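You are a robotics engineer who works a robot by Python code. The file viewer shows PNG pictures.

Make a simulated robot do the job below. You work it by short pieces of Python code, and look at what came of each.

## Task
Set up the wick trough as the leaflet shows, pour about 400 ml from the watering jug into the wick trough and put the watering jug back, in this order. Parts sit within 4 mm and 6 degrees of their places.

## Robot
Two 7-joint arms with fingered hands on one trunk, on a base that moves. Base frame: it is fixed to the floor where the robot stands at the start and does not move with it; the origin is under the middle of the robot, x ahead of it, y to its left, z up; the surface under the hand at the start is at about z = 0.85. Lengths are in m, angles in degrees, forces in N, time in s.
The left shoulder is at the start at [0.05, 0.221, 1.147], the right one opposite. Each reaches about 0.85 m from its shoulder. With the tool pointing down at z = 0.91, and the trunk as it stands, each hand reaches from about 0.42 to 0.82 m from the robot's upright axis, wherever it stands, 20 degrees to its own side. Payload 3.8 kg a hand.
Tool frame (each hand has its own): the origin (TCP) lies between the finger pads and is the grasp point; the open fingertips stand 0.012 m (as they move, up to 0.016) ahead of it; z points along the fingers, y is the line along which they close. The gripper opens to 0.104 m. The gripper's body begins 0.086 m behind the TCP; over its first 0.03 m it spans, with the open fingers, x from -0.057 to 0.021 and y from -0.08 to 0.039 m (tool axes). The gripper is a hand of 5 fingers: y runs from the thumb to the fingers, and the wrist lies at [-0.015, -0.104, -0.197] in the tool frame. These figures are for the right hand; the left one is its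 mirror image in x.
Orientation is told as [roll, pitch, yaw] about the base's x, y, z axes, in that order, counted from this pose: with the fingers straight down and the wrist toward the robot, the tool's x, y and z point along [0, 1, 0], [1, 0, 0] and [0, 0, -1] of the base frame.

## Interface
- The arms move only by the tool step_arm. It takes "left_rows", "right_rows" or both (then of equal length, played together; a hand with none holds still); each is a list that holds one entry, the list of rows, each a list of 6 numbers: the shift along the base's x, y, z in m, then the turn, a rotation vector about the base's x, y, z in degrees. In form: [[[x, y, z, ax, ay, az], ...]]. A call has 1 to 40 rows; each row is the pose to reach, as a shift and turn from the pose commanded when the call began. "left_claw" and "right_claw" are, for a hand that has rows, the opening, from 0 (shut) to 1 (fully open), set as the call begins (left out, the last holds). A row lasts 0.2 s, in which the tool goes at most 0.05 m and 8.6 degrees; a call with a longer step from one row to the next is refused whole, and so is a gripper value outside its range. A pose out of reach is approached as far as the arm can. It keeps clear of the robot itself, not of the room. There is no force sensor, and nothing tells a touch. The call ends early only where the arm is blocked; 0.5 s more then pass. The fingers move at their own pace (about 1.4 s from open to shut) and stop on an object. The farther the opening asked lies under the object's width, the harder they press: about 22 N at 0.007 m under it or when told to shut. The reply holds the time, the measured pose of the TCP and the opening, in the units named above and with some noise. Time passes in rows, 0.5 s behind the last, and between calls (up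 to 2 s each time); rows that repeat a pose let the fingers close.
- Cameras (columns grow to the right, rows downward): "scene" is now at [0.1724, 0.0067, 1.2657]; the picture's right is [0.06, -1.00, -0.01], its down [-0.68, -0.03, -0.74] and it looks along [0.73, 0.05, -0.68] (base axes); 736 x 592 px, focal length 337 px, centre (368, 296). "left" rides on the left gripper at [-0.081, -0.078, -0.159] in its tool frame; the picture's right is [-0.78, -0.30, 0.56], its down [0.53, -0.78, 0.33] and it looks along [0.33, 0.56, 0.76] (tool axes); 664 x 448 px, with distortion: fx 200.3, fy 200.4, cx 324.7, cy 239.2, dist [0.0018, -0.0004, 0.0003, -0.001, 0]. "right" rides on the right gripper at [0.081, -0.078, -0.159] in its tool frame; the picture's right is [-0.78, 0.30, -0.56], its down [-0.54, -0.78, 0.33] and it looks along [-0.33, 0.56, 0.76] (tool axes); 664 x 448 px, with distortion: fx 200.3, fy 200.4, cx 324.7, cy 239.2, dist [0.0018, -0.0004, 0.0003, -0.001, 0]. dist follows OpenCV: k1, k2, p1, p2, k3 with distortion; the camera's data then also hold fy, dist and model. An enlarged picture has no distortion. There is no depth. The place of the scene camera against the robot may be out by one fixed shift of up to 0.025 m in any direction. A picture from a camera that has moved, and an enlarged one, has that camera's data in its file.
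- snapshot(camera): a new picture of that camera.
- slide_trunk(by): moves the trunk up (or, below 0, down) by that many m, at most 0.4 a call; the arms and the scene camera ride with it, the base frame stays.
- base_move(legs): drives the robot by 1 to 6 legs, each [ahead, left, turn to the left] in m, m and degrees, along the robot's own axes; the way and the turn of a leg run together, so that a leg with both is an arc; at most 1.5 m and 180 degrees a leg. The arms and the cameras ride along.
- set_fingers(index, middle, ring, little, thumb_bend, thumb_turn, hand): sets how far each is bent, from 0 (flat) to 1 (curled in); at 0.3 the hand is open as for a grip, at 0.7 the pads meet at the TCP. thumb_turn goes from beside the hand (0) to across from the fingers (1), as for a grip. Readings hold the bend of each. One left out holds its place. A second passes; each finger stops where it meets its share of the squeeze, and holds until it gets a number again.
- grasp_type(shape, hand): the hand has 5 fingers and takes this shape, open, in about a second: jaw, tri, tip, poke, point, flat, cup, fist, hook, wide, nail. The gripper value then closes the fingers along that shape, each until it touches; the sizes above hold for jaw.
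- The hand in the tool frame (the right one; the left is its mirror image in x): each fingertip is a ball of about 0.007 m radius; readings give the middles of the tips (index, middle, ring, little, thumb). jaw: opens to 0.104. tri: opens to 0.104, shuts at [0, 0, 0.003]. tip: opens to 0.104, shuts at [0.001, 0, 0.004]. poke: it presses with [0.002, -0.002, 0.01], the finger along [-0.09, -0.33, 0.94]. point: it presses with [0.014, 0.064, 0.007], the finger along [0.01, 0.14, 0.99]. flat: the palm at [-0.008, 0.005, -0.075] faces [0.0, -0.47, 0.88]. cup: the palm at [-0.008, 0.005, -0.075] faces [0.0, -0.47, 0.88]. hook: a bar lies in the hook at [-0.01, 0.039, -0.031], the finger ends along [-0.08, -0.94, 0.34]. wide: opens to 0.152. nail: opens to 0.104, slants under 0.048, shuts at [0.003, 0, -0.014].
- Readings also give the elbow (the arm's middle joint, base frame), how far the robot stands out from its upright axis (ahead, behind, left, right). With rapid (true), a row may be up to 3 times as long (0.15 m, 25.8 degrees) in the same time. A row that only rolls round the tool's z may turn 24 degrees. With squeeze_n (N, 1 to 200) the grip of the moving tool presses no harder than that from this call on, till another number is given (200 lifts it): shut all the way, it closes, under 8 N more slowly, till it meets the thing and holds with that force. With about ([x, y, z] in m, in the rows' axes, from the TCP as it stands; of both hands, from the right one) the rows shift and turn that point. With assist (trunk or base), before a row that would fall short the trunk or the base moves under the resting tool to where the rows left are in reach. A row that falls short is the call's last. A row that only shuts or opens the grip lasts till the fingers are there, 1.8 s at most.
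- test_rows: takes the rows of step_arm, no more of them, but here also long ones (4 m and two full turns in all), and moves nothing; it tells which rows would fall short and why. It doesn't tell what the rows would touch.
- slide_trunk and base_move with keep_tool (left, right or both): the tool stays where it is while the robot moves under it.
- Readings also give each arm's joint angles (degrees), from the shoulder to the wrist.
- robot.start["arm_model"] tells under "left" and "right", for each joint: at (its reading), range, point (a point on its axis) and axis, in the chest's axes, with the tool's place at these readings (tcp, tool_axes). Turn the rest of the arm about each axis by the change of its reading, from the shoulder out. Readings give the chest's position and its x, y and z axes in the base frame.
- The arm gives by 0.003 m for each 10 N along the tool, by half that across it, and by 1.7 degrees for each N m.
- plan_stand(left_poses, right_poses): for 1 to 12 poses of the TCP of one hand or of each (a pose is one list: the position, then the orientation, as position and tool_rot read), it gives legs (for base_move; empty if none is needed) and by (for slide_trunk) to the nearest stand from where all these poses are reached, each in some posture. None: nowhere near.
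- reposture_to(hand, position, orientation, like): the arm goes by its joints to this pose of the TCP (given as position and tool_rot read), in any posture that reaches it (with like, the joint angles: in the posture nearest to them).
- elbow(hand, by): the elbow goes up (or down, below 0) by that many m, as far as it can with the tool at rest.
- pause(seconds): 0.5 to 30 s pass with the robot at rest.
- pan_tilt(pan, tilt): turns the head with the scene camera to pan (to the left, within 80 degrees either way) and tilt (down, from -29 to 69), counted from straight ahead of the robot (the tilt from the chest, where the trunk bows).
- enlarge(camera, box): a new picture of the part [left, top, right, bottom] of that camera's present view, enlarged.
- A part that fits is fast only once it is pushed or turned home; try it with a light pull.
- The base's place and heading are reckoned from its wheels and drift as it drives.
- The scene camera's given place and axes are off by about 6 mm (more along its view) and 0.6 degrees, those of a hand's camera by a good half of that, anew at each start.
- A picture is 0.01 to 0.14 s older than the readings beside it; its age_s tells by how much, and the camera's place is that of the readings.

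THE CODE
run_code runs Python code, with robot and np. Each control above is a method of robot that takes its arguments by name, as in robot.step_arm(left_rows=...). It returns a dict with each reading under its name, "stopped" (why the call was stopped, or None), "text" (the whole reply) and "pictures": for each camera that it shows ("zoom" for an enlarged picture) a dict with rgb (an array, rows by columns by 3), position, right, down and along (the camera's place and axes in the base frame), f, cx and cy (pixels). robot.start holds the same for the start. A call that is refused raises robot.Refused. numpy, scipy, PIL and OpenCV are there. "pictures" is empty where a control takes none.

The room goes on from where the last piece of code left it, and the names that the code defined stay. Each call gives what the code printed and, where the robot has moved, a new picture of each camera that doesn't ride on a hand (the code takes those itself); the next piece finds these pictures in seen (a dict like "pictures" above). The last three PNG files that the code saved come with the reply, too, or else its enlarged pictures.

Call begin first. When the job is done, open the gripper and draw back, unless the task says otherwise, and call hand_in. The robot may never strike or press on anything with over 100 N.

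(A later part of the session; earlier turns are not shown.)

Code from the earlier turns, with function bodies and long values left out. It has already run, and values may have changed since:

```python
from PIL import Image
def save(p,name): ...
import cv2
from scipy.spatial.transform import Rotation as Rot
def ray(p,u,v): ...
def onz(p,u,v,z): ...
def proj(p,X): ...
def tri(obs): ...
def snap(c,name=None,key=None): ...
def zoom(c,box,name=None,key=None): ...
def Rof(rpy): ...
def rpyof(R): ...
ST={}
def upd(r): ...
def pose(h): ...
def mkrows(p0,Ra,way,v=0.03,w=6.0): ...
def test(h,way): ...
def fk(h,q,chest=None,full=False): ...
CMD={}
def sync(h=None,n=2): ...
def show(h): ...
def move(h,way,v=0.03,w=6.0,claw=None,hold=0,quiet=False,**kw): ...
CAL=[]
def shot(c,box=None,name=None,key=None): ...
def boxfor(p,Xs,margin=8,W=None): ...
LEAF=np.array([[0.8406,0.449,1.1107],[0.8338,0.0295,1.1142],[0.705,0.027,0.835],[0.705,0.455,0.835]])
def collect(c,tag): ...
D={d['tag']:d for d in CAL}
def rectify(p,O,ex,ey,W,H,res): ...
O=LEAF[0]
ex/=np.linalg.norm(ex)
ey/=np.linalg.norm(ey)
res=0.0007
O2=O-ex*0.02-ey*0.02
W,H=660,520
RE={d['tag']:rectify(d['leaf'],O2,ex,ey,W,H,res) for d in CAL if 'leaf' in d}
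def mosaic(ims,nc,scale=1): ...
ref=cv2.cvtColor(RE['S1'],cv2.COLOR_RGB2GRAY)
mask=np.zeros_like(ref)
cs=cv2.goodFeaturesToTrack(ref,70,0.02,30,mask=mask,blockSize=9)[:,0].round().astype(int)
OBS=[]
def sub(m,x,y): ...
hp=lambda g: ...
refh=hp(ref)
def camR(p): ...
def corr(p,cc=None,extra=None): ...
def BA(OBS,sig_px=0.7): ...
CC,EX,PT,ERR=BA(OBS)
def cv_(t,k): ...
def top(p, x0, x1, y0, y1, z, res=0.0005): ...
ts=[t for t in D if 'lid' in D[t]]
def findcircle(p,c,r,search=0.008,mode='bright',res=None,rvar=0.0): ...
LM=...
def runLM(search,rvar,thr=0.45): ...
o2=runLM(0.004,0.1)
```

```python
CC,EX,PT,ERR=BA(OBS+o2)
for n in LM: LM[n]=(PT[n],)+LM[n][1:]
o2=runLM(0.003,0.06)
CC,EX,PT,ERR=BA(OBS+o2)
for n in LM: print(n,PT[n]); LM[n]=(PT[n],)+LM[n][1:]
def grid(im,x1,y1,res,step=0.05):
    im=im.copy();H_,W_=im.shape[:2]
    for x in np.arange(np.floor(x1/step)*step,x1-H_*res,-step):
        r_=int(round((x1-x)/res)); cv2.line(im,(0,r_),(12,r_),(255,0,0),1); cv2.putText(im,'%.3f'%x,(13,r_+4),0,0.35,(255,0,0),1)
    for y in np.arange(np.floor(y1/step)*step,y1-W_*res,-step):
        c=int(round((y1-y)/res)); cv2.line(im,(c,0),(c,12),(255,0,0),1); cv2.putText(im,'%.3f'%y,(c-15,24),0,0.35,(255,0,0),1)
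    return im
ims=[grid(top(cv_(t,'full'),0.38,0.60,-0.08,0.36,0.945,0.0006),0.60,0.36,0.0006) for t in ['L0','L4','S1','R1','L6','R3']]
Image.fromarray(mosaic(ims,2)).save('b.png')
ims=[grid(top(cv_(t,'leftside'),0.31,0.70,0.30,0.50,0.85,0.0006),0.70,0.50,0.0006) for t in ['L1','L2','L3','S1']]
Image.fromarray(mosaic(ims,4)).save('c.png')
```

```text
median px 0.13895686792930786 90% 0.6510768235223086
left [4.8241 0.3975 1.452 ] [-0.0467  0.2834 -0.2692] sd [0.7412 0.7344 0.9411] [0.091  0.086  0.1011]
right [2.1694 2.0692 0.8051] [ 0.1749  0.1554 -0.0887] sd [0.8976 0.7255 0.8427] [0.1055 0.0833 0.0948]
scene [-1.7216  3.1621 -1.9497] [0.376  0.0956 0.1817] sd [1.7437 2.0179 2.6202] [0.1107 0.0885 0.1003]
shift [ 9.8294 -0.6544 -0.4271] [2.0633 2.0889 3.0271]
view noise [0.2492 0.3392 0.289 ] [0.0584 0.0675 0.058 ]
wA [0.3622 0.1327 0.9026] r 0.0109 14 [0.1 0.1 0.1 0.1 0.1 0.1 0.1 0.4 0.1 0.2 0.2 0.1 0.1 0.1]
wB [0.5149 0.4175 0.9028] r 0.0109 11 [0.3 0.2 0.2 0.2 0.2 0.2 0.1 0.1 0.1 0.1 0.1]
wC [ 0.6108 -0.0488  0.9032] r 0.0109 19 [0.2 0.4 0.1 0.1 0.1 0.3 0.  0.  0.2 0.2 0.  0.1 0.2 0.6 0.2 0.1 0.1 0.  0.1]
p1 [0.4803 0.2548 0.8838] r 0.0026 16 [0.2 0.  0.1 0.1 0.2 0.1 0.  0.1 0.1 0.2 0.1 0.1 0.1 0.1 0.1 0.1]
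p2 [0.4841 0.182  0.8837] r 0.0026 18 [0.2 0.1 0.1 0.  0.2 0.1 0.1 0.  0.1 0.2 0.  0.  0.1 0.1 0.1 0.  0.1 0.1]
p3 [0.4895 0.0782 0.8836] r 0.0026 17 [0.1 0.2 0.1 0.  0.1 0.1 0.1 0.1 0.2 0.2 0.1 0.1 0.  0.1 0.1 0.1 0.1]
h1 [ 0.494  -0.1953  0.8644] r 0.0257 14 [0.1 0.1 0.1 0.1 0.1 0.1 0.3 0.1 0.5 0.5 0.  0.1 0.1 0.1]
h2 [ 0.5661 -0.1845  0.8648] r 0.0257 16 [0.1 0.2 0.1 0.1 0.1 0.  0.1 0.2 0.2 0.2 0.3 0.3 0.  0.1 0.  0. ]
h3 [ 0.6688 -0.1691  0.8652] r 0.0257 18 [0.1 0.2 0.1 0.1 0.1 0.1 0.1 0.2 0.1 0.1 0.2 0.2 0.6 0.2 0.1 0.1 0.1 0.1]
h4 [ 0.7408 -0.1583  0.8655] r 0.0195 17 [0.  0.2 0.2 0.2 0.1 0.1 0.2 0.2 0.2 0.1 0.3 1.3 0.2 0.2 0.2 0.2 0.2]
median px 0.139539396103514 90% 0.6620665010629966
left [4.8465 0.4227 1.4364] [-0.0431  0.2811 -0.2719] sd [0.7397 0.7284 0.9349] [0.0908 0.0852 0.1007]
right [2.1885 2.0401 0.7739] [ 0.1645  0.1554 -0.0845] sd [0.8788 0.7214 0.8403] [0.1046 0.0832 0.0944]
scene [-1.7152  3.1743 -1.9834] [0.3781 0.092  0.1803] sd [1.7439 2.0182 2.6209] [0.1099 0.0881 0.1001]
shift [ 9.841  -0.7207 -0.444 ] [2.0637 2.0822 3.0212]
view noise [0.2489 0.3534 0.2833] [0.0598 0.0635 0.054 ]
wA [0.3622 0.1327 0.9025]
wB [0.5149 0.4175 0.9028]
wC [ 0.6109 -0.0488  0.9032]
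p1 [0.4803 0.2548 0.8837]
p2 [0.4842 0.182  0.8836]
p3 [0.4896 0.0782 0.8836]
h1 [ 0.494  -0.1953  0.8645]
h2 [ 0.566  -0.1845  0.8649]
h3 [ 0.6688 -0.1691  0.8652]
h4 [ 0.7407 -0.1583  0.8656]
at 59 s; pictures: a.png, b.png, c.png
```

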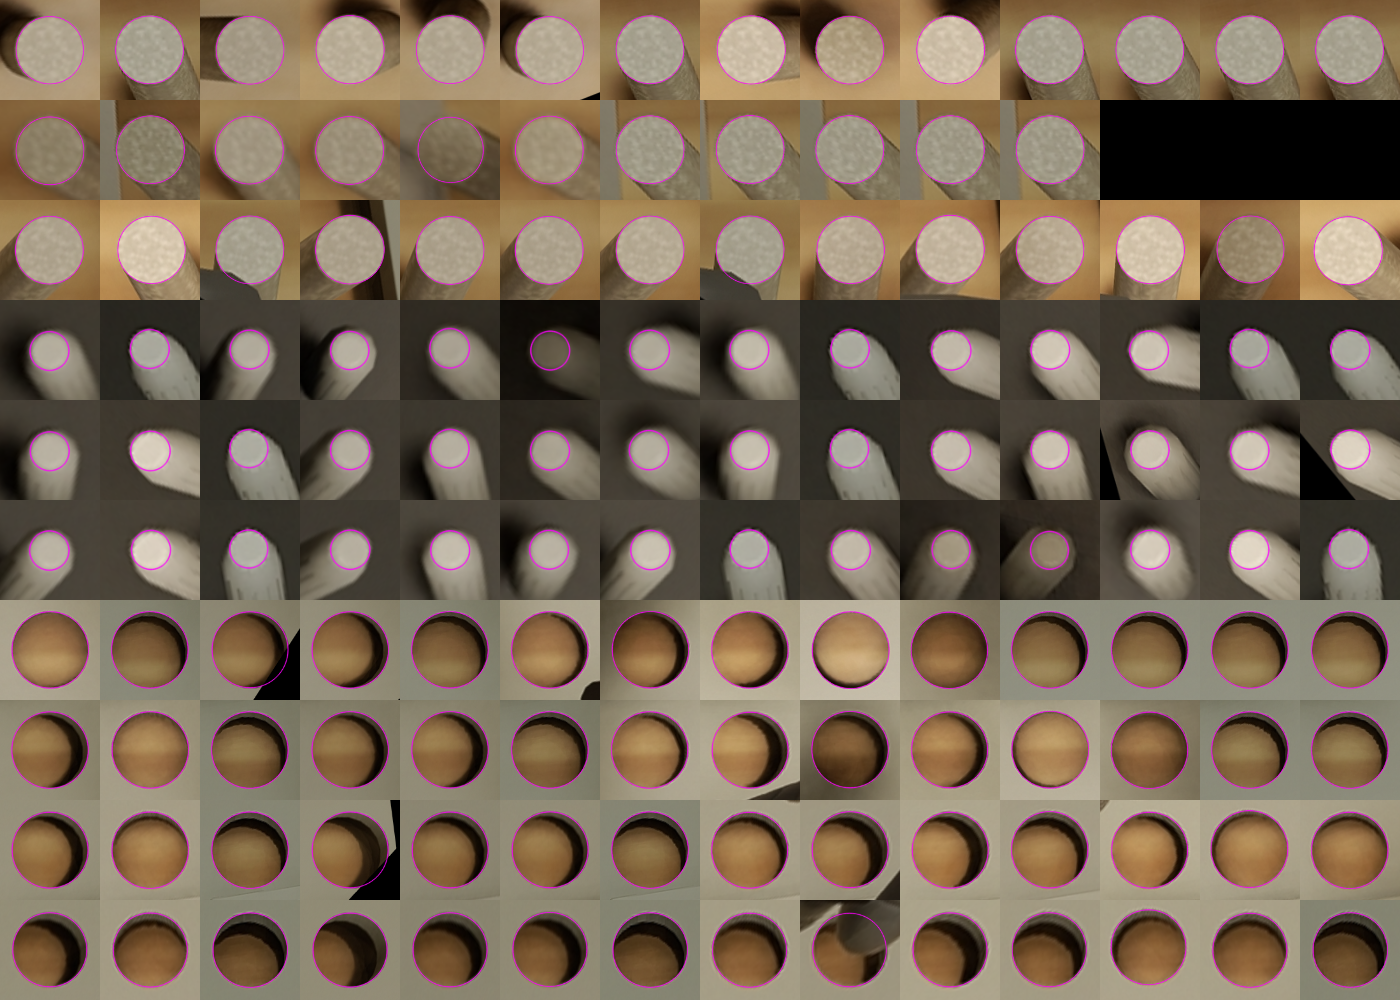

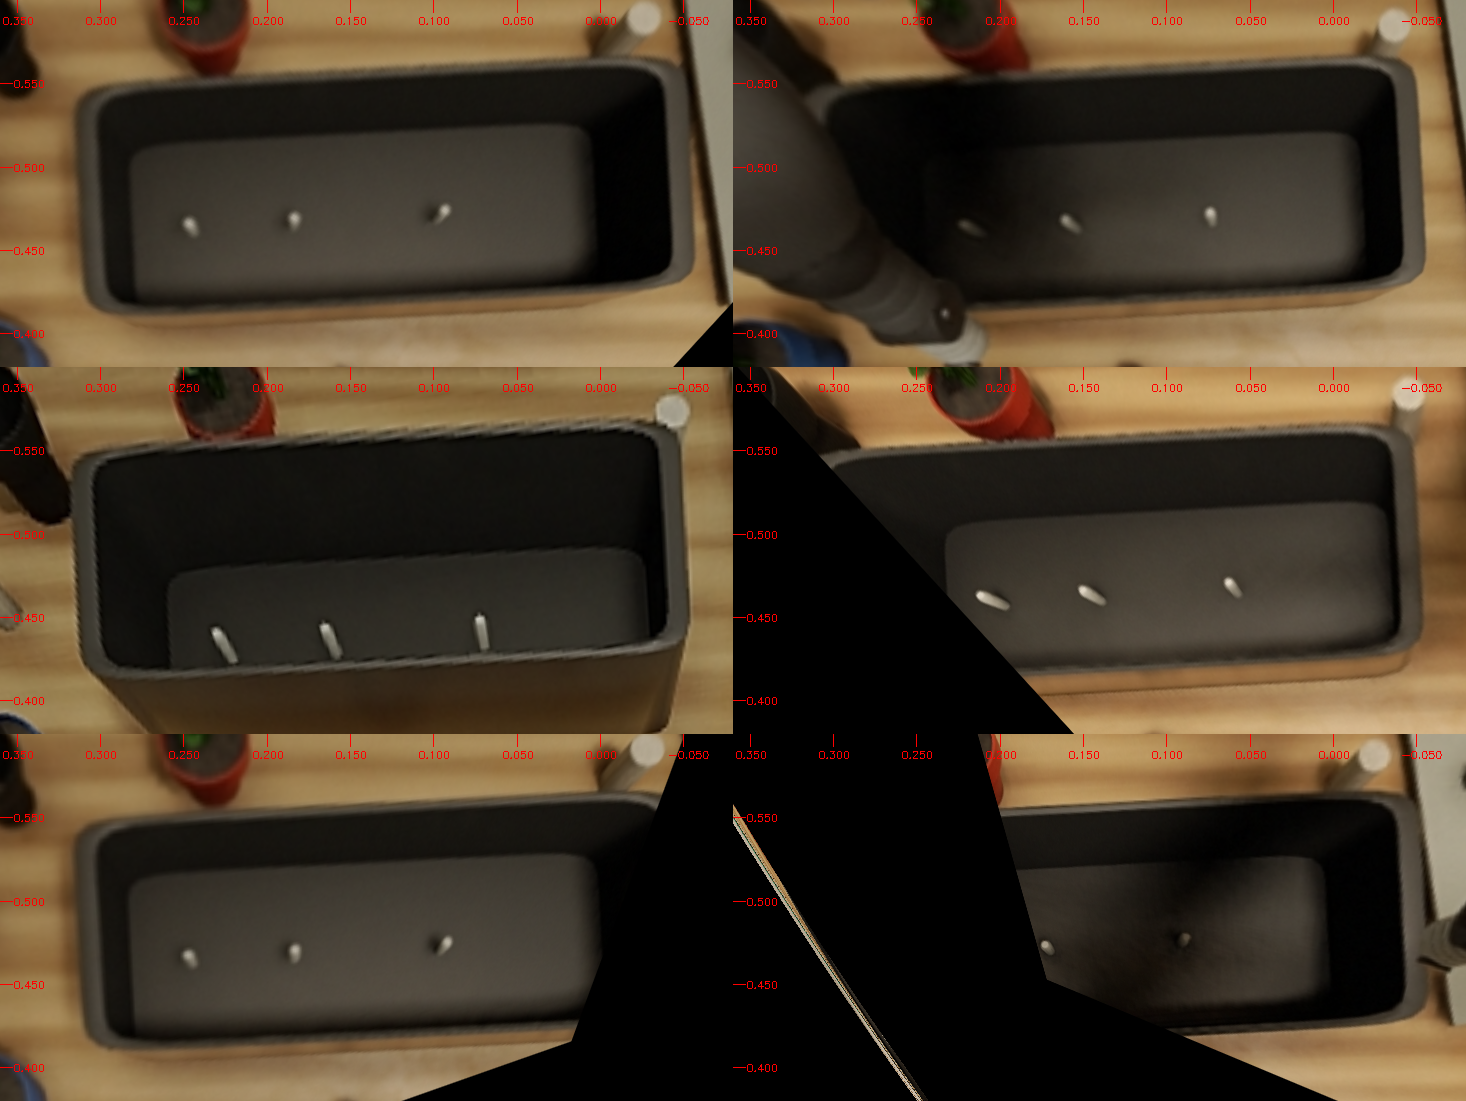

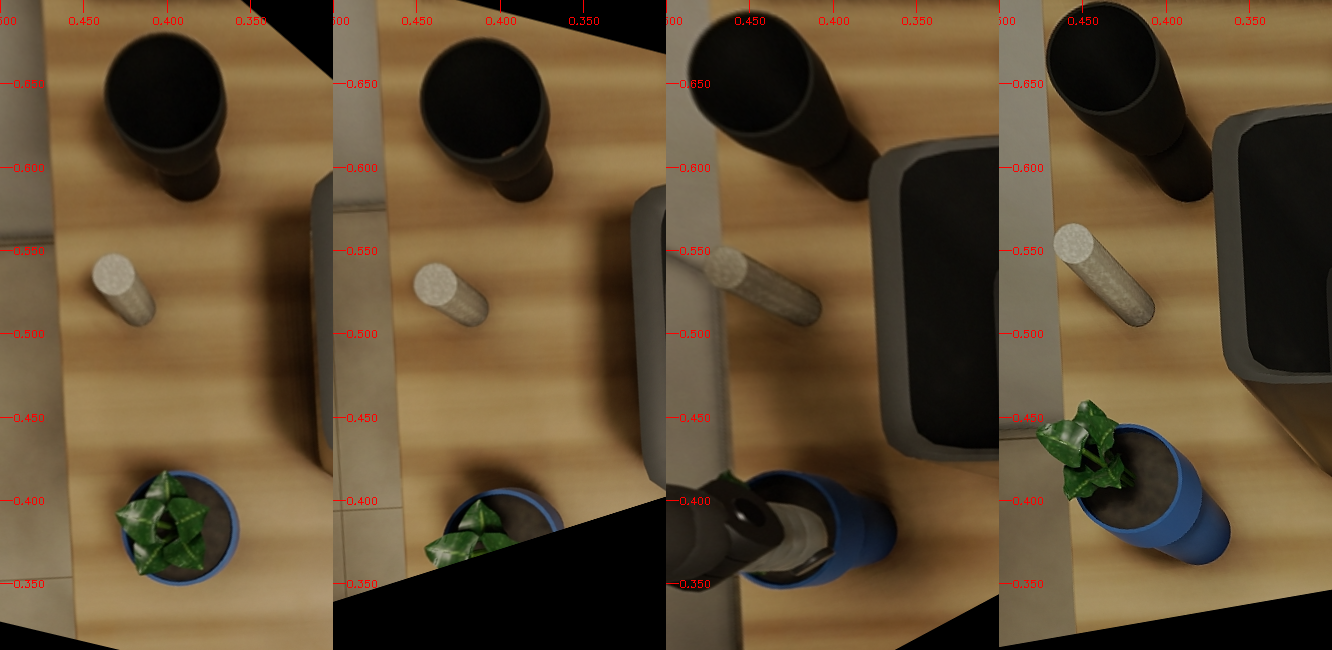

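```python
def gshape(h,s):
    r=upd(robot.grasp_type(shape=s,hand=h)); return r
def claw(h,c,n=8,**kw):
    a={h+'_rows':[[[0,0,0,0,0,0]]*n],h+'_claw':float(c)};a.update(kw); r=upd(robot.step_arm(**a))
    print(h,'w',ST[h+'_width'],'bend',ST[h+'_bend'],'tips',ST[h+'_fingertips'],r['stopped'] or ''); return r
def zc(c,X,size,name=None):
    f=shot(c); q=corr(f); X=np.array(X,float); uv=proj(q,X)[0]; d=(X-q['position'])@q['along']
    H_,W_=f['rgb'].shape[:2]; 
    rr=np.linalg.norm(X-q['position'])/d
    s=size/2*q['f']/d*rr**0.5; sx=s*W_/H_
    b=[max(0,uv[0]-sx),max(0,uv[1]-s),min(W_,uv[0]+sx),min(H_,uv[1]+s)]
    return corr(shot(c,b,name))
move('left',([0.45,0.15,1.1],[0,0,-50]),v=0.04,w=8)
gshape('left','tri'); claw('left',0.21)
move('right',([0.5,-0.25,1.0],[0,0,30]),v=0.04,w=8)
upd(robot.pause(seconds=0.5))
pS=zc('scene',[0.45,0.15,1.15],0.22,'a.png')
pR=zc('right',[0.45,0.15,1.15],0.22,'b.png')
pL=zc('left',[0.45,0.15,1.11],0.15,'c.png')
```

```text
left pos [0.4511, 0.1499, 1.1017] rot [0.1, 0.1, -50.3] w 0.1036 q [54.4, 60.4, -57.9, 114.0, 76.1, -59.7, -2.8] elb [0.1572, 0.4629, 1.2699] chest [-0.0285, 0.0002, 1.3523] stopped None
left w 0.0219 bend [0.62, 0.62, 0.95, 0.96, 0.62, 1.0] tips [[-0.0077, 0.0178, 0.0035], [0.0078, 0.0178, 0.0042], [0.0254, -0.0064, -0.055], [0.0358, -0.0081, -0.0621], [-0.0001, -0.0193, 0.0034]] 
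right pos [0.5008, -0.2509, 0.998] rot [0.2, 0.3, 29.8] w 0.104 q [89.7, 63.2, -116.0, 99.4, -104.4, 27.8, -165.5] elb [0.1648, -0.4681, 1.3443] chest [-0.0287, 0.0002, 1.3576] stopped None
Traceback (most recent call last):
  File "code15", line 18, in <module>
    pR=zc('right',[0.45,0.15,1.15],0.22,'b.png')
  File "code15", line 12, in zc
    return corr(shot(c,b,name))
                ~~~~^^^^^^^^^^
  File "code8", line 33, in shot
    p=zoom(c,box,name,key) if box is not None else snap(c,name,key)
      ~~~~^^^^^^^^^^^^^^^^
  File "code3", line 35, in zoom
    p=robot.enlarge(camera=c,box=[int(b) for b in box])['pictures']['zoom']
      ~~~~~~~~~~~~~^^^^^^^^^^^^^^^^^^^^^^^^^^^^^^^^^^^^
Refused: 2107 is not a number from 0 to 448
at 67 s; pictures: scene, a.png
```

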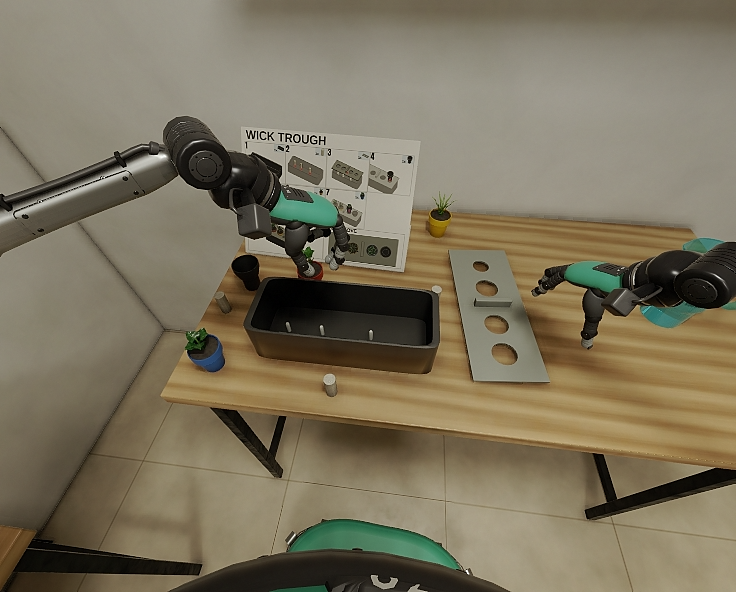

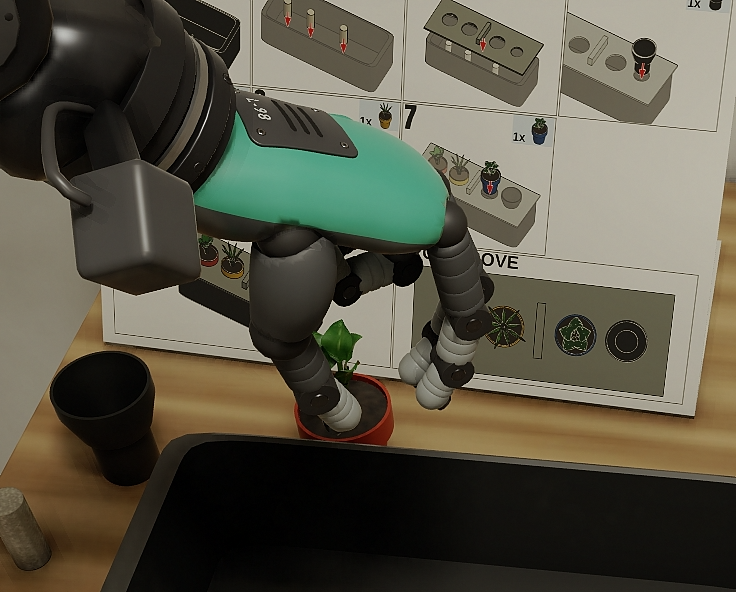

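```python
def zc(c,X,size,name=None):
    f=shot(c); q=corr(f); X=np.array(X,float); uv=proj(q,X)[0]; d=(X-q['position'])@q['along']
    H_,W_=f['rgb'].shape[:2]
    if d<0.02 or not(0<uv[0]<W_ and 0<uv[1]<H_):
        print(c,'out of view',uv)
        if name: save(f,name)
        return q
    rr=np.linalg.norm(X-q['position'])/d
    s=size/2*q['f']/d*rr**0.5; sx=s*W_/H_
    b=[max(0,uv[0]-sx),max(0,uv[1]-s),min(W_,uv[0]+sx),min(H_,uv[1]+s)]
    return corr(shot(c,b,name))
def planeview(p,O,ex,ey,a0,a1,b0,b1,res=0.0003,step=0.01):
    im=rectify(p,O+ex*a0+ey*b0,ex,ey,int((a1-a0)/res),int((b1-b0)/res),res).copy(); ov=im.copy()
    for a in np.arange(np.ceil(a0/step)*step,a1,step):
        c=int(round((a-a0)/res)); cv2.line(ov,(c,0),(c,im.shape[0]),(0,255,255) if abs(a)>1e-6 else (255,0,0),1); cv2.putText(im,'%d'%round(a*1000),(c-8,10),0,0.33,(255,0,0),1)
    for b in np.arange(np.ceil(b0/step)*step,b1,step):
        c=int(round((b-b0)/res)); cv2.line(ov,(0,c),(im.shape[1],c),(0,255,255) if abs(b)>1e-6 else (255,0,0),1); cv2.putText(im,'%d'%round(b*1000),(0,c+4),0,0.33,(255,0,0),1)
    return cv2.addWeighted(im,0.8,ov,0.2,0)
move('left',([0.45,0.1,1.15],[0,0,-75]),v=0.04,w=8)
upd(robot.pause(seconds=0.5))
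p,R=pose('left')
pS=zc('scene',p+[0,0,0.05],0.22)
pL=zc('left',p+[0,0,0.01],0.15,'b.png')
Image.fromarray(planeview(pS,p,R[:,1],R[:,2],-0.1,0.1,-0.13,0.03)).save('a.png')
# trough rim height by plane sweep with far/near edges
TU=np.array([0.0093,-0.1766,0]);TU/=np.linalg.norm(TU);TV=np.array([-TU[1],TU[0],0]);TC=PT['p2']+TU*0.052;print(TU,TV,TC)
upd(robot.pan_tilt(pan=10,tilt=50))
ims=[]
for t in ['S1','L0','R2']:
    q=cv_(t,'full')
    ims.append(planeview(q,np.array([TC[0],TC[1],0.945]),TU,-TV,-0.2,0.2,-0.09,0.09,res=0.0005))
Image.fromarray(mosaic(ims,1)).save('c.png')
```

```text
left pos [0.4505, 0.0994, 1.1512] rot [0.2, 0.0, -75.3] w 0.0219 q [61.7, 48.7, -56.4, 104.6, 91.0, -71.8, -27.4] elb [0.2035, 0.4238, 1.2746] chest [-0.0283, 0.0, 1.3568] stopped None
[ 0.0526 -0.9986  0.    ] [0.9986 0.0526 0.    ] [0.4869 0.1301 0.8836]
at 70 s; pictures: scene, b.png, a.png, c.png
```

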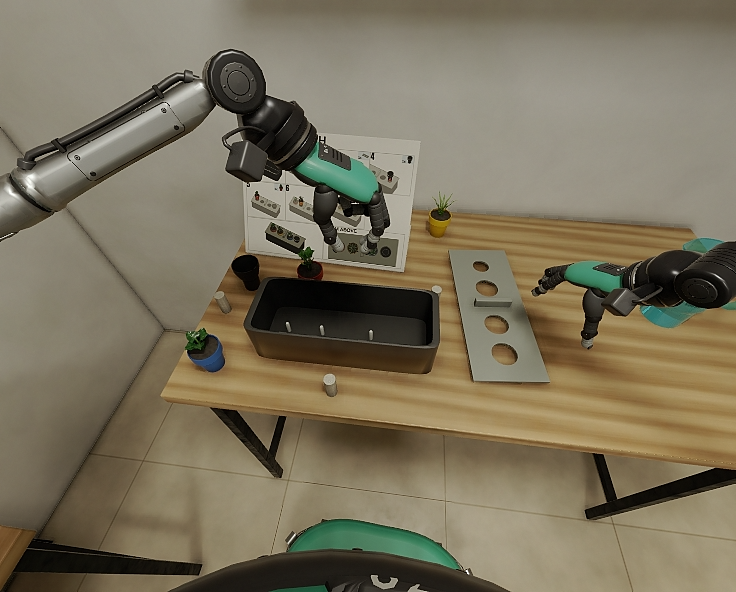

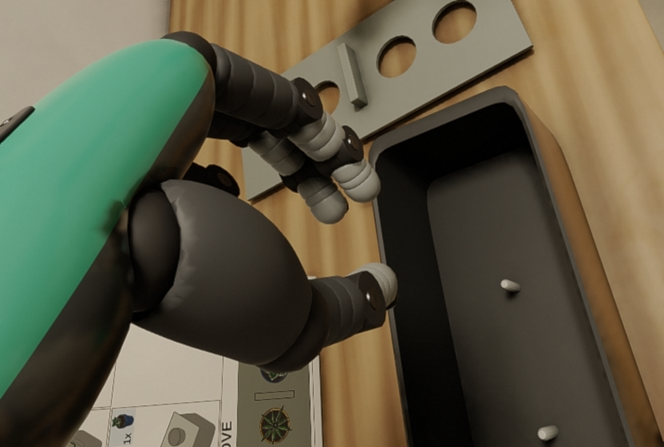

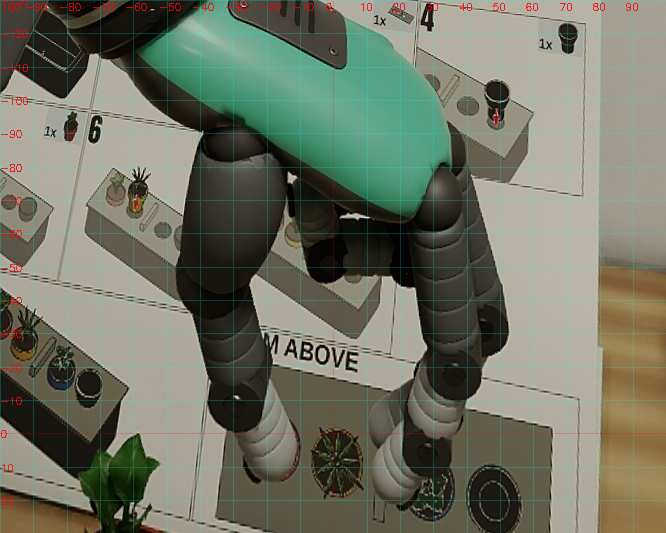

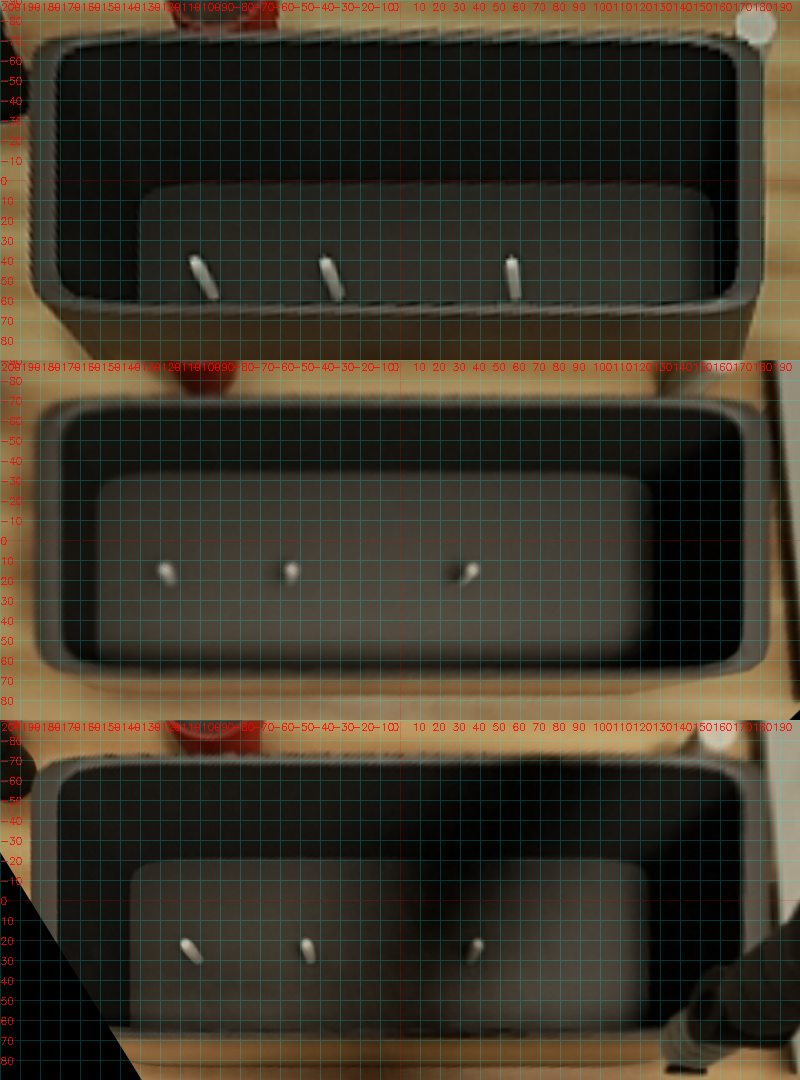

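```python
def T(h,way):
    way=[(p,(Rof(R) if np.shape(R)==(3,) else R)) for p,R in way]
    t=test(h,way)['text']; return t
wA,wB,wC=PT['wA'],PT['wB'],PT['wC']
for yaw in [40,50,60]:
    print(yaw,T('left',[([0.42,0.2,1.1],[0,0,0]),([wA[0],wA[1],1.0],[0,0,yaw]),([wA[0],wA[1],0.89],[0,0,yaw])])[:400])
print(T('left',[([0.45,0.3,1.1],[0,0,0]),([wB[0],wB[1],1.0],[0,0,30]),([wB[0],wB[1],0.89],[0,0,30]),([wB[0],wB[1],1.02],[0,0,30]),([0.48,0.255,1.02],[0,0,-25]),([0.48,0.255,0.89],[0,0,-25])])[:400])
print(T('right',[([wC[0],wC[1],1.0],[0,0,55]),([wC[0],wC[1],0.89],[0,0,55]),([wC[0],wC[1],1.02],[0,0,55]),([0.49,0.078,1.02],[0,0,3]),([0.49,0.078,0.89],[0,0,3])])[:400])
```

```text
40 every row is in reach
left fingertips at the last pose, as now bent (base frame): [[0.38, 0.137, 0.886], [0.37, 0.15, 0.886], [0.339, 0.147, 0.945], [0.331, 0.154, 0.952], [0.346, 0.12, 0.887]]
50 every row is in reach
left fingertips at the last pose, as now bent (base frame): [[0.379, 0.141, 0.886], [0.366, 0.151, 0.886], [0.337, 0.143, 0.945], [0.328, 0.149, 0.952], [0.349, 0.117, 0.887]]
60 every row is in reach
left fingertips at the last pose, as now bent (base frame): [[0.377, 0.144, 0.886], [0.363, 0.152, 0.886], [0.336, 0.138, 0.945], [0.326, 0.143, 0.952], [0.351, 0.115, 0.887]]
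every row is in reach
left fingertips at the last pose, as now bent (base frame): [[0.492, 0.239, 0.886], [0.498, 0.254, 0.886], [0.483, 0.28, 0.945], [0.487, 0.29, 0.952], [0.461, 0.262, 0.887]]
right hand would fall short: row 1, 2, 3, 4, 5 (row 1: joint 7 at its end (1 is at the shoulder); short by 0.163 m and 18.0 degrees; another posture of the arm reaches the last pose; with assist the robot looks for a place from which the rows are in reach)
right fingertips at the last pose, as now bent (base frame): [[0.548, 0.087, 0.888], [0.55, 0.07, 0.887], [0.551, 0.053, 0.891], [0.55, 0.038,
at 70 s; pictures: scene
```

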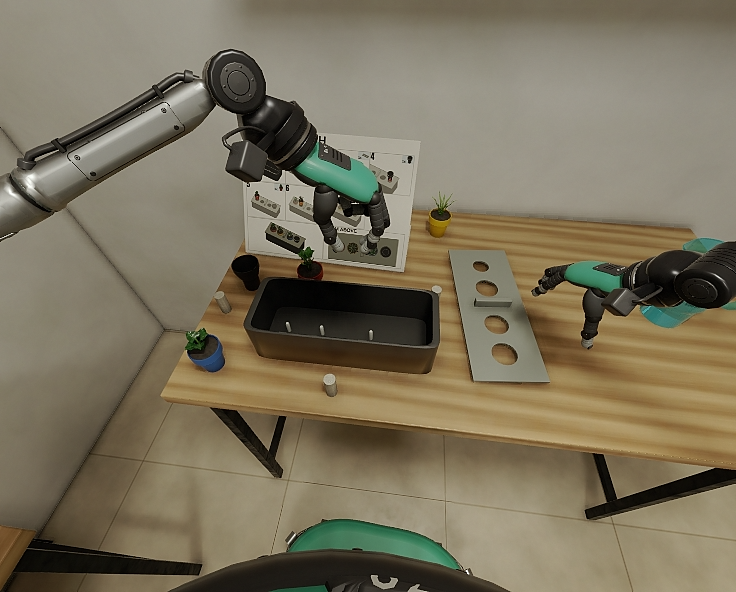

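```python
move('left',[([0.47,0.3,1.12],[0,0,0]),([wB[0],wB[1],1.0],[0,0,30])],v=0.04,w=8,claw=0.42)
move('left',([wB[0],wB[1],0.925],[0,0,30]),v=0.02)
upd(robot.pan_tilt(pan=25,tilt=48)); upd(robot.pause(seconds=0.5))
show('left');print(ST['left_fingertips'])
pS=zc('scene',wB+[0,0,0.02],0.2,'a.png')
pL=zc('left',wB,0.14,'b.png')
print(findcircle(pL,wB,0.011,0.005)[:3],findcircle(pS,wB,0.011,0.005)[:3])
```

```text
left pos [0.515, 0.4182, 1.0013] rot [-0.3, 0.0, 30.0] w 0.0422 q [43.7, 68.4, -58.8, 95.2, 38.8, -59.5, 66.6] elb [0.1121, 0.4835, 1.272] chest [-0.0289, 0.0012, 1.3572] stopped None
left pos [0.5152, 0.4173, 0.9255] rot [-0.2, -0.1, 29.9] w 0.0422 q [38.6, 62.1, -60.8, 86.3, 31.8, -52.0, 69.8] elb [0.1214, 0.4666, 1.2407] chest [-0.0294, 0.0009, 1.3572] stopped None
left pos [0.5152, 0.4175, 0.9257] rot [-0.1, -0.2, 29.8] w 0.0422 q [38.6, 62.1, -60.8, 86.3, 31.7, -52.1, 69.8] elb [0.1214, 0.4666, 1.2407] chest [-0.0293, 0.0009, 1.3572] stopped None
[[-0.0079, 0.0288, 0.0043], [0.0087, 0.0282, 0.0041], [0.0254, -0.0064, -0.055], [0.0358, -0.0081, -0.0621], [-0.0001, -0.0306, 0.003]]
(array([0.517 , 0.4171, 0.9028]), 0.011, 0.6524948477745056) (array([0.5149, 0.4178, 0.9028]), 0.011, 0.41171255707740784)
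at 77 s; pictures: scene, a.png, b.png
```

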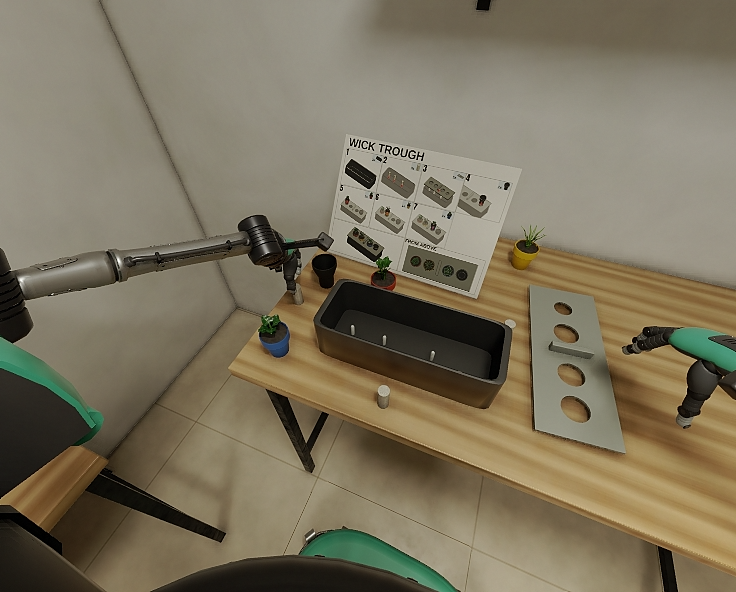

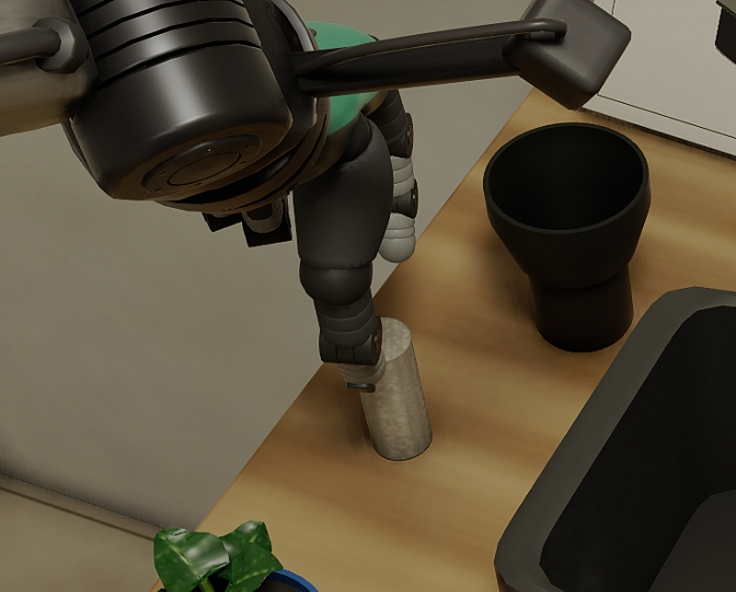

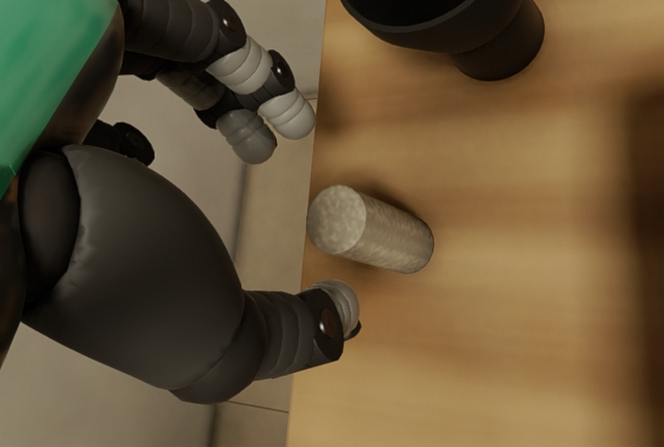

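```python
def avgcams(cams,n=6):
    acc={c:[] for c in cams}; ps={'left':[],'right':[]}
    for i in range(n):
        upd(robot.pause(seconds=0.5))
        for h in ps: ps[h].append(pose(h))
        for c in cams:
            f=snap(c); acc[c].append((np.array(f['position']),camR(f)))
    out={}
    for c in cams: out[c]=(np.mean([a[0] for a in acc[c]],0),Rot.from_matrix(np.array([a[1] for a in acc[c]])).mean().as_matrix()); 
    for h in ps: out['T'+h]=(np.mean([a[0] for a in ps[h]],0),Rot.from_matrix(np.array([a[1] for a in ps[h]])).mean().as_matrix())
    out['sd']={c:np.std([a[0] for a in acc[c]],0) for c in cams}
    return out
def useavg(q,A):
    q=dict(q); pos,M=A[q['cam']]; q['position']=pos; q['right'],q['down'],q['along']=M.T; return corr(q)
A=avgcams(['left','scene']); print(A['sd'],A['Tleft'][0],rpyof(A['Tleft'][1]))
pL=useavg(zc('left',wB,0.1),A); pS=useavg(zc('scene',wB,0.12),A)
r1=findcircle(pL,wB,0.011,0.005);r2=findcircle(pS,wB,0.011,0.005);print(r1[:3],r2[:3])
def drawcyl(p,top_,axis,r,L,col=(255,0,255),im=None):
    im=np.asarray(p['rgb']).astype(np.uint8).copy() if im is None else im
    a=np.cross(axis,[1,0.1,0.]);a/=np.linalg.norm(a);b=np.cross(axis,a);th=np.linspace(0,2*np.pi,60)
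    for s in [0,L]:
        uv=proj(p,top_+axis*s+r*(np.outer(np.cos(th),a)+np.outer(np.sin(th),b)))
        cv2.polylines(im,[np.round(uv*16).astype(np.int32)],True,col,1,cv2.LINE_AA,4)
    return im
im=drawcyl(pL,wB,np.array([0,0,-1.]),0.011,0.052)
Tp,TR=A['Tleft']
for t in ST['left_fingertips']:
    X=Tp+TR@np.array(t); uv=proj(pL,X)[0]; cv2.circle(im,(int(uv[0]),int(uv[1])),int(0.0075*pL['f']/((X-pL['position'])@pL['along'])),(0,255,0),1)
Image.fromarray(im).save('a.png');Image.fromarray(drawcyl(pS,wB,np.array([0,0,-1.]),0.011,0.052)).save('b.png')
```

```text
{'left': array([0., 0., 0.]), 'scene': array([0., 0., 0.])} [0.5152 0.4175 0.9257] [-0.1 -0.2 29.8]
(array([0.517 , 0.4171, 0.9028]), 0.011, 0.6559655666351318) (array([0.5148, 0.4176, 0.9028]), 0.011, 0.3994646668434143)
at 80 s; pictures: scene, a.png, b.png
```

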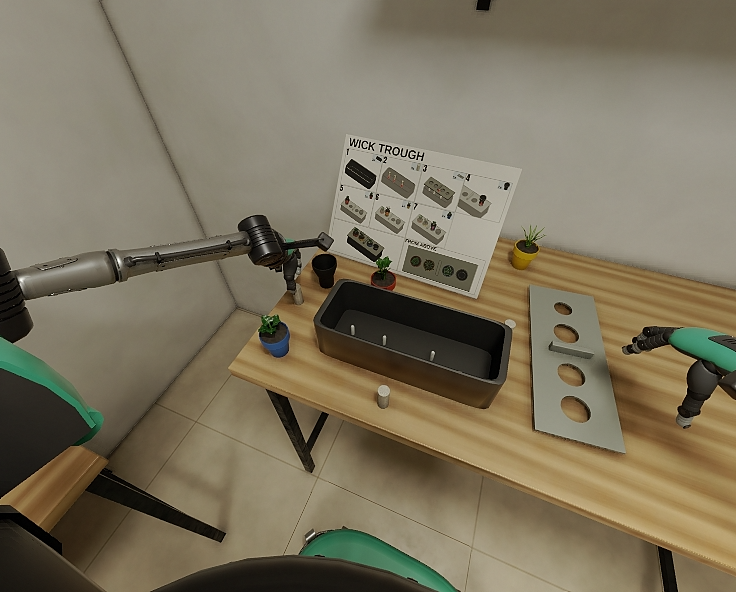

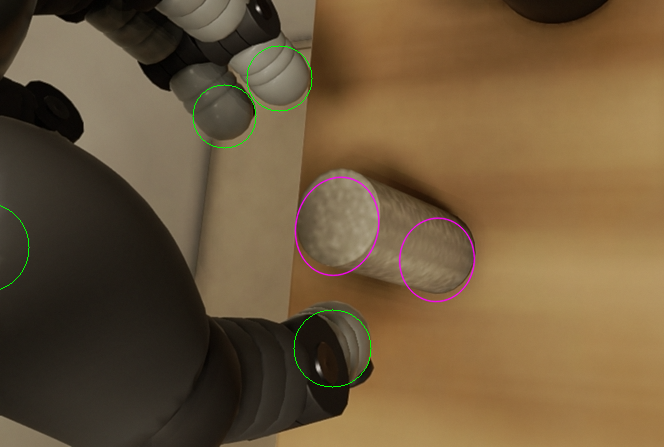

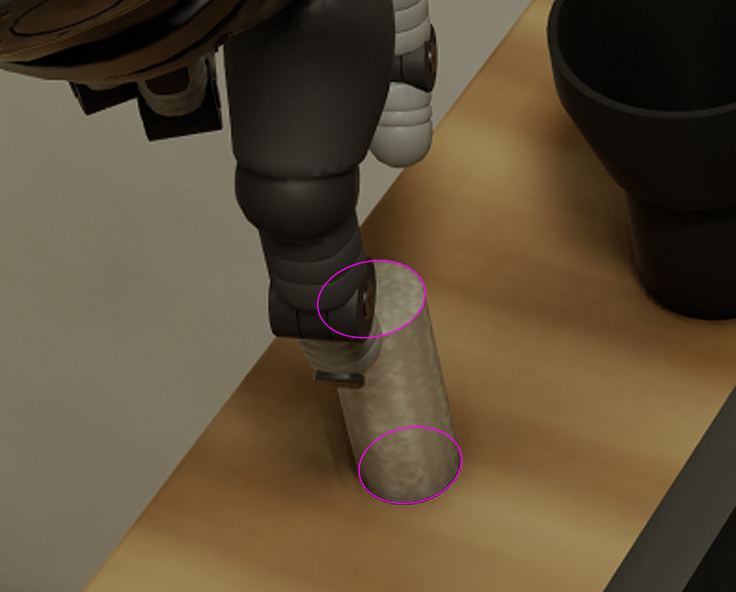

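```python
def avgcams(cams,n=6,h='left'):
    acc={c:[] for c in cams}; ps={'left':[],'right':[]}
    for i in range(n):
        upd(robot.step_arm(**{h+'_rows':[[[0,0,0,0,0,0]]]}))
        for k in ps: ps[k].append(pose(k))
        for c in cams:
            f=snap(c); acc[c].append((np.array(f['position']),camR(f)))
    out={}
    for c in cams: out[c]=(np.mean([a[0] for a in acc[c]],0),Rot.from_matrix(np.array([a[1] for a in acc[c]])).mean().as_matrix()); 
    for k in ps: out['T'+k]=(np.mean([a[0] for a in ps[k]],0),Rot.from_matrix(np.array([a[1] for a in ps[k]])).mean().as_matrix())
    out['sd']={c:np.std([a[0] for a in acc[c]],0) for c in cams}; out['raw']=ps
    return out
A=avgcams(['left','scene']); print(A['sd'],A['Tleft'][0],rpyof(A['Tleft'][1]))
for p,R in A['raw']['left']: print(p,rpyof(R))
pL=useavg(zc('left',wB,0.1),A)
r1=findcircle(pL,wB,0.011,0.005);print(r1[:3])
```

```text
{'left': array([0., 0., 0.]), 'scene': array([0., 0., 0.])} [0.5152 0.4175 0.9257] [-0.1 -0.2 29.8]
[0.5152 0.4175 0.9257] [-0.1 -0.2 29.8]
[0.5152 0.4175 0.9257] [-0.1 -0.2 29.8]
[0.5152 0.4175 0.9257] [-0.1 -0.2 29.8]
[0.5152 0.4175 0.9257] [-0.1 -0.2 29.8]
[0.5152 0.4175 0.9257] [-0.1 -0.2 29.8]
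[0.5152 0.4175 0.9257] [-0.1 -0.2 29.8]
(array([0.517 , 0.4171, 0.9028]), 0.011, 0.6328219175338745)
at 81 s; pictures: scene, 307_zoom.png
```

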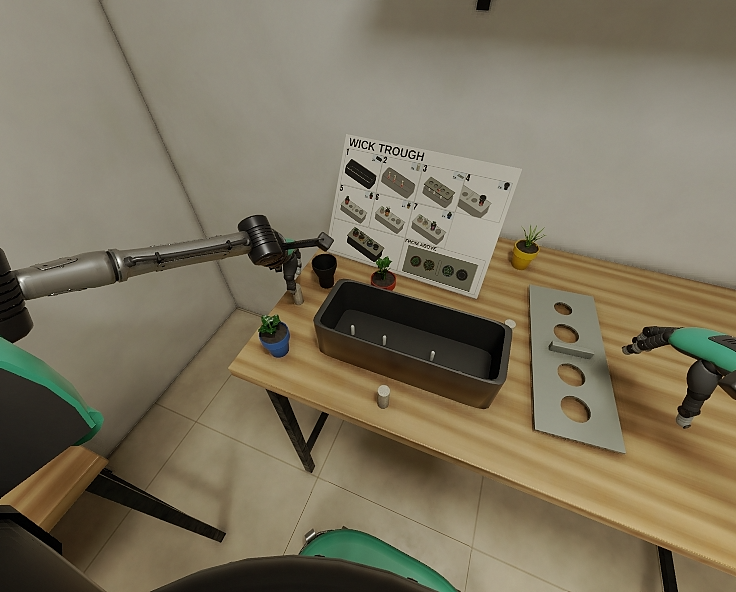

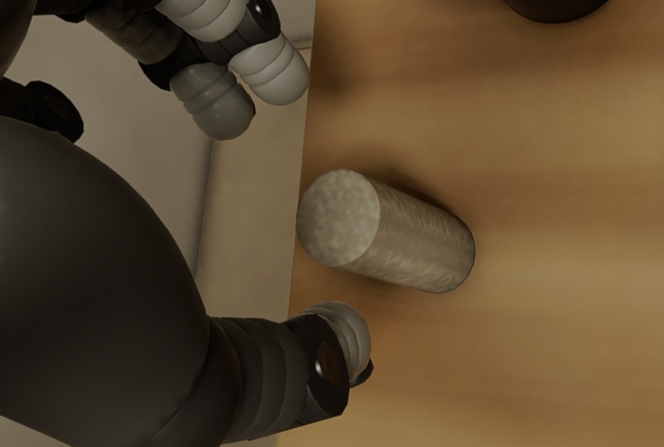

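```python
move('left',([wB[0]+0.001,wB[1]+0.0003,0.891],[0,0,30]),v=0.012)
claw('left',0.3,n=4)
claw('left',0.0,n=8)
show('left')
pL=zc('left',wB,0.1); pS=zc('scene',wB,0.12)
Image.fromarray(drawcyl(pL,wB,np.array([0,0,-1.]),0.011,0.052)).save('a.png');Image.fromarray(drawcyl(pS,wB,np.array([0,0,-1.]),0.011,0.052)).save('b.png')
```

```text
left pos [0.5169, 0.4175, 0.8914] rot [-0.1, -0.1, 29.8] w 0.0422 q [38.6, 58.8, -63.9, 80.7, 29.4, -48.1, 71.7] elb [0.1322, 0.4576, 1.2238] chest [-0.0293, 0.001, 1.3567] stopped None
left w 0.0301 bend [0.58, 0.58, 0.95, 0.96, 0.59, 1.0] tips [[-0.0078, 0.0233, 0.0045], [0.009, 0.0232, 0.0036], [0.0254, -0.0064, -0.055], [0.0358, -0.0081, -0.0621], [0.0005, -0.0225, 0.0028]] 
left w 0.0117 bend [0.66, 0.66, 1.0, 1.0, 0.64, 1.0] tips [[-0.0084, 0.0111, 0.0049], [0.0092, 0.0128, 0.0038], [0.0246, -0.0054, -0.065], [0.0375, -0.0052, -0.0708], [0.001, -0.0154, 0.0026]] 
left pos [0.5168, 0.4175, 0.8919] rot [-0.1, -0.2, 29.8] w 0.0117 q [38.6, 58.8, -63.9, 80.8, 29.3, -48.2, 71.8] elb [0.1322, 0.4576, 1.2238] chest [-0.0293, 0.0008, 1.3567] stopped None
at 86 s; pictures: scene, a.png, b.png
```

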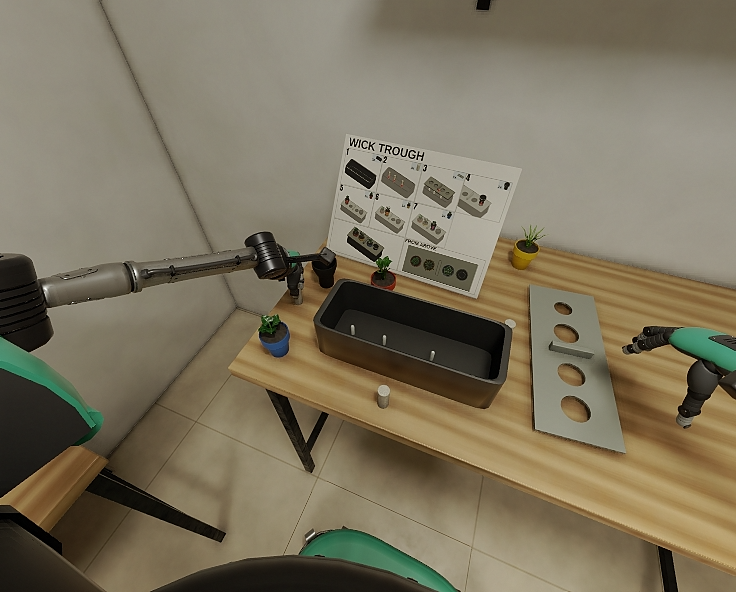

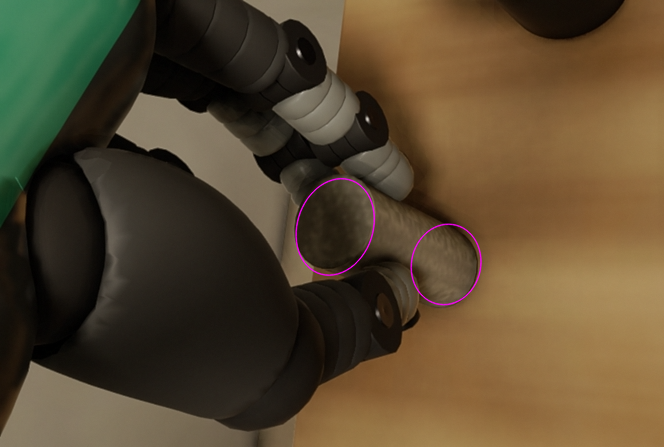

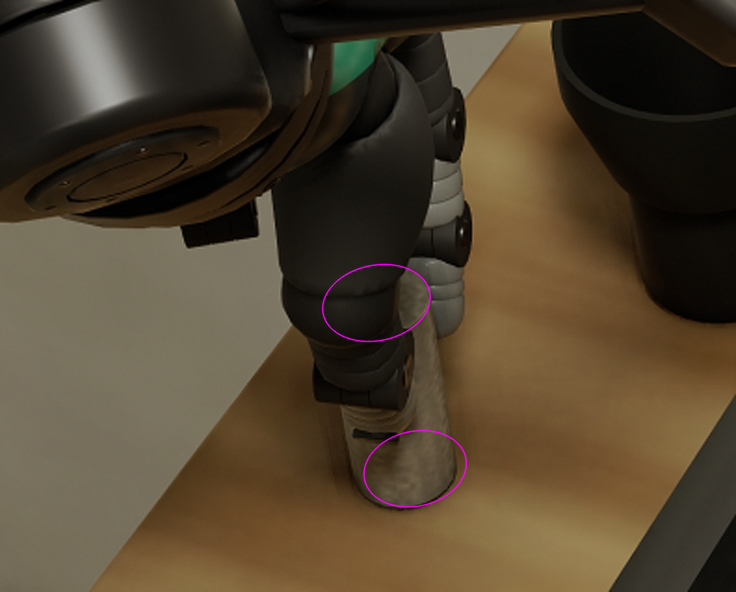

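```python
GB=(CMD['left'][0].copy(),CMD['left'][1].copy())
move('left',([wB[0]+0.001,wB[1]+0.0003,0.92],[0,0,30]),v=0.01)
move('left',[([wB[0],wB[1],1.04],[0,0,30]),([0.48,0.255,1.04],[0,0,-25])],v=0.03)
print(ST['left_fingertips'])
move('right',([0.48,-0.25,1.15],[0,0,0]),v=0.04)
r=upd(robot.reposture_to(hand='right',position=[0.48,-0.25,1.15],orientation=[0,0,0],like=[60,70,-55,115,60,-70,45])); print(r['stopped']); sync('right',1); show('right')
pL=zc('left',[0.48,0.255,1.025],0.1,'a.png')
upd(robot.pan_tilt(pan=20,tilt=48))
pS=zc('scene',[0.48,0.255,1.025],0.12,'b.png')
```

```text
left pos [0.5167, 0.4179, 0.9221] rot [-0.1, -0.2, 29.8] w 0.0105 q [39.7, 61.7, -62.6, 85.3, 31.6, -51.3, 70.5] elb [0.125, 0.4673, 1.2422] chest [-0.0294, 0.0009, 1.3567] stopped None
left pos [0.4815, 0.2543, 1.0398] rot [0.2, -0.2, -25.1] w 0.0097 q [47.3, 69.1, -60.5, 109.0, 63.2, -47.9, 15.9] elb [0.1154, 0.4845, 1.2766] chest [-0.0287, -0.0003, 1.3562] stopped None
[[-0.0077, 0.0111, 0.0042], [0.009, 0.0121, 0.0035], [0.025, -0.0032, -0.0658], [0.0375, -0.0052, -0.0708], [-0.0009, -0.0156, 0.0036]]
right pos [0.4788, -0.2514, 1.1491] rot [0.1, -0.2, -0.2] w 0.104 q [101.7, 71.0, -104.6, 119.0, -118.9, 61.5, -123.3] elb [0.1296, -0.4879, 1.3759] chest [-0.0294, 0.0009, 1.3563] stopped None
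None
right pos [0.4801, -0.2497, 1.1494] rot [0.0, 0.2, -0.1] w 0.104 q [62.6, 68.7, -60.7, 118.8, 55.6, -72.6, 49.6] elb [0.1319, -0.4864, 1.3098] chest [-0.0299, -0.0008, 1.3562] stopped None
at 98 s; pictures: scene, a.png, b.png
```

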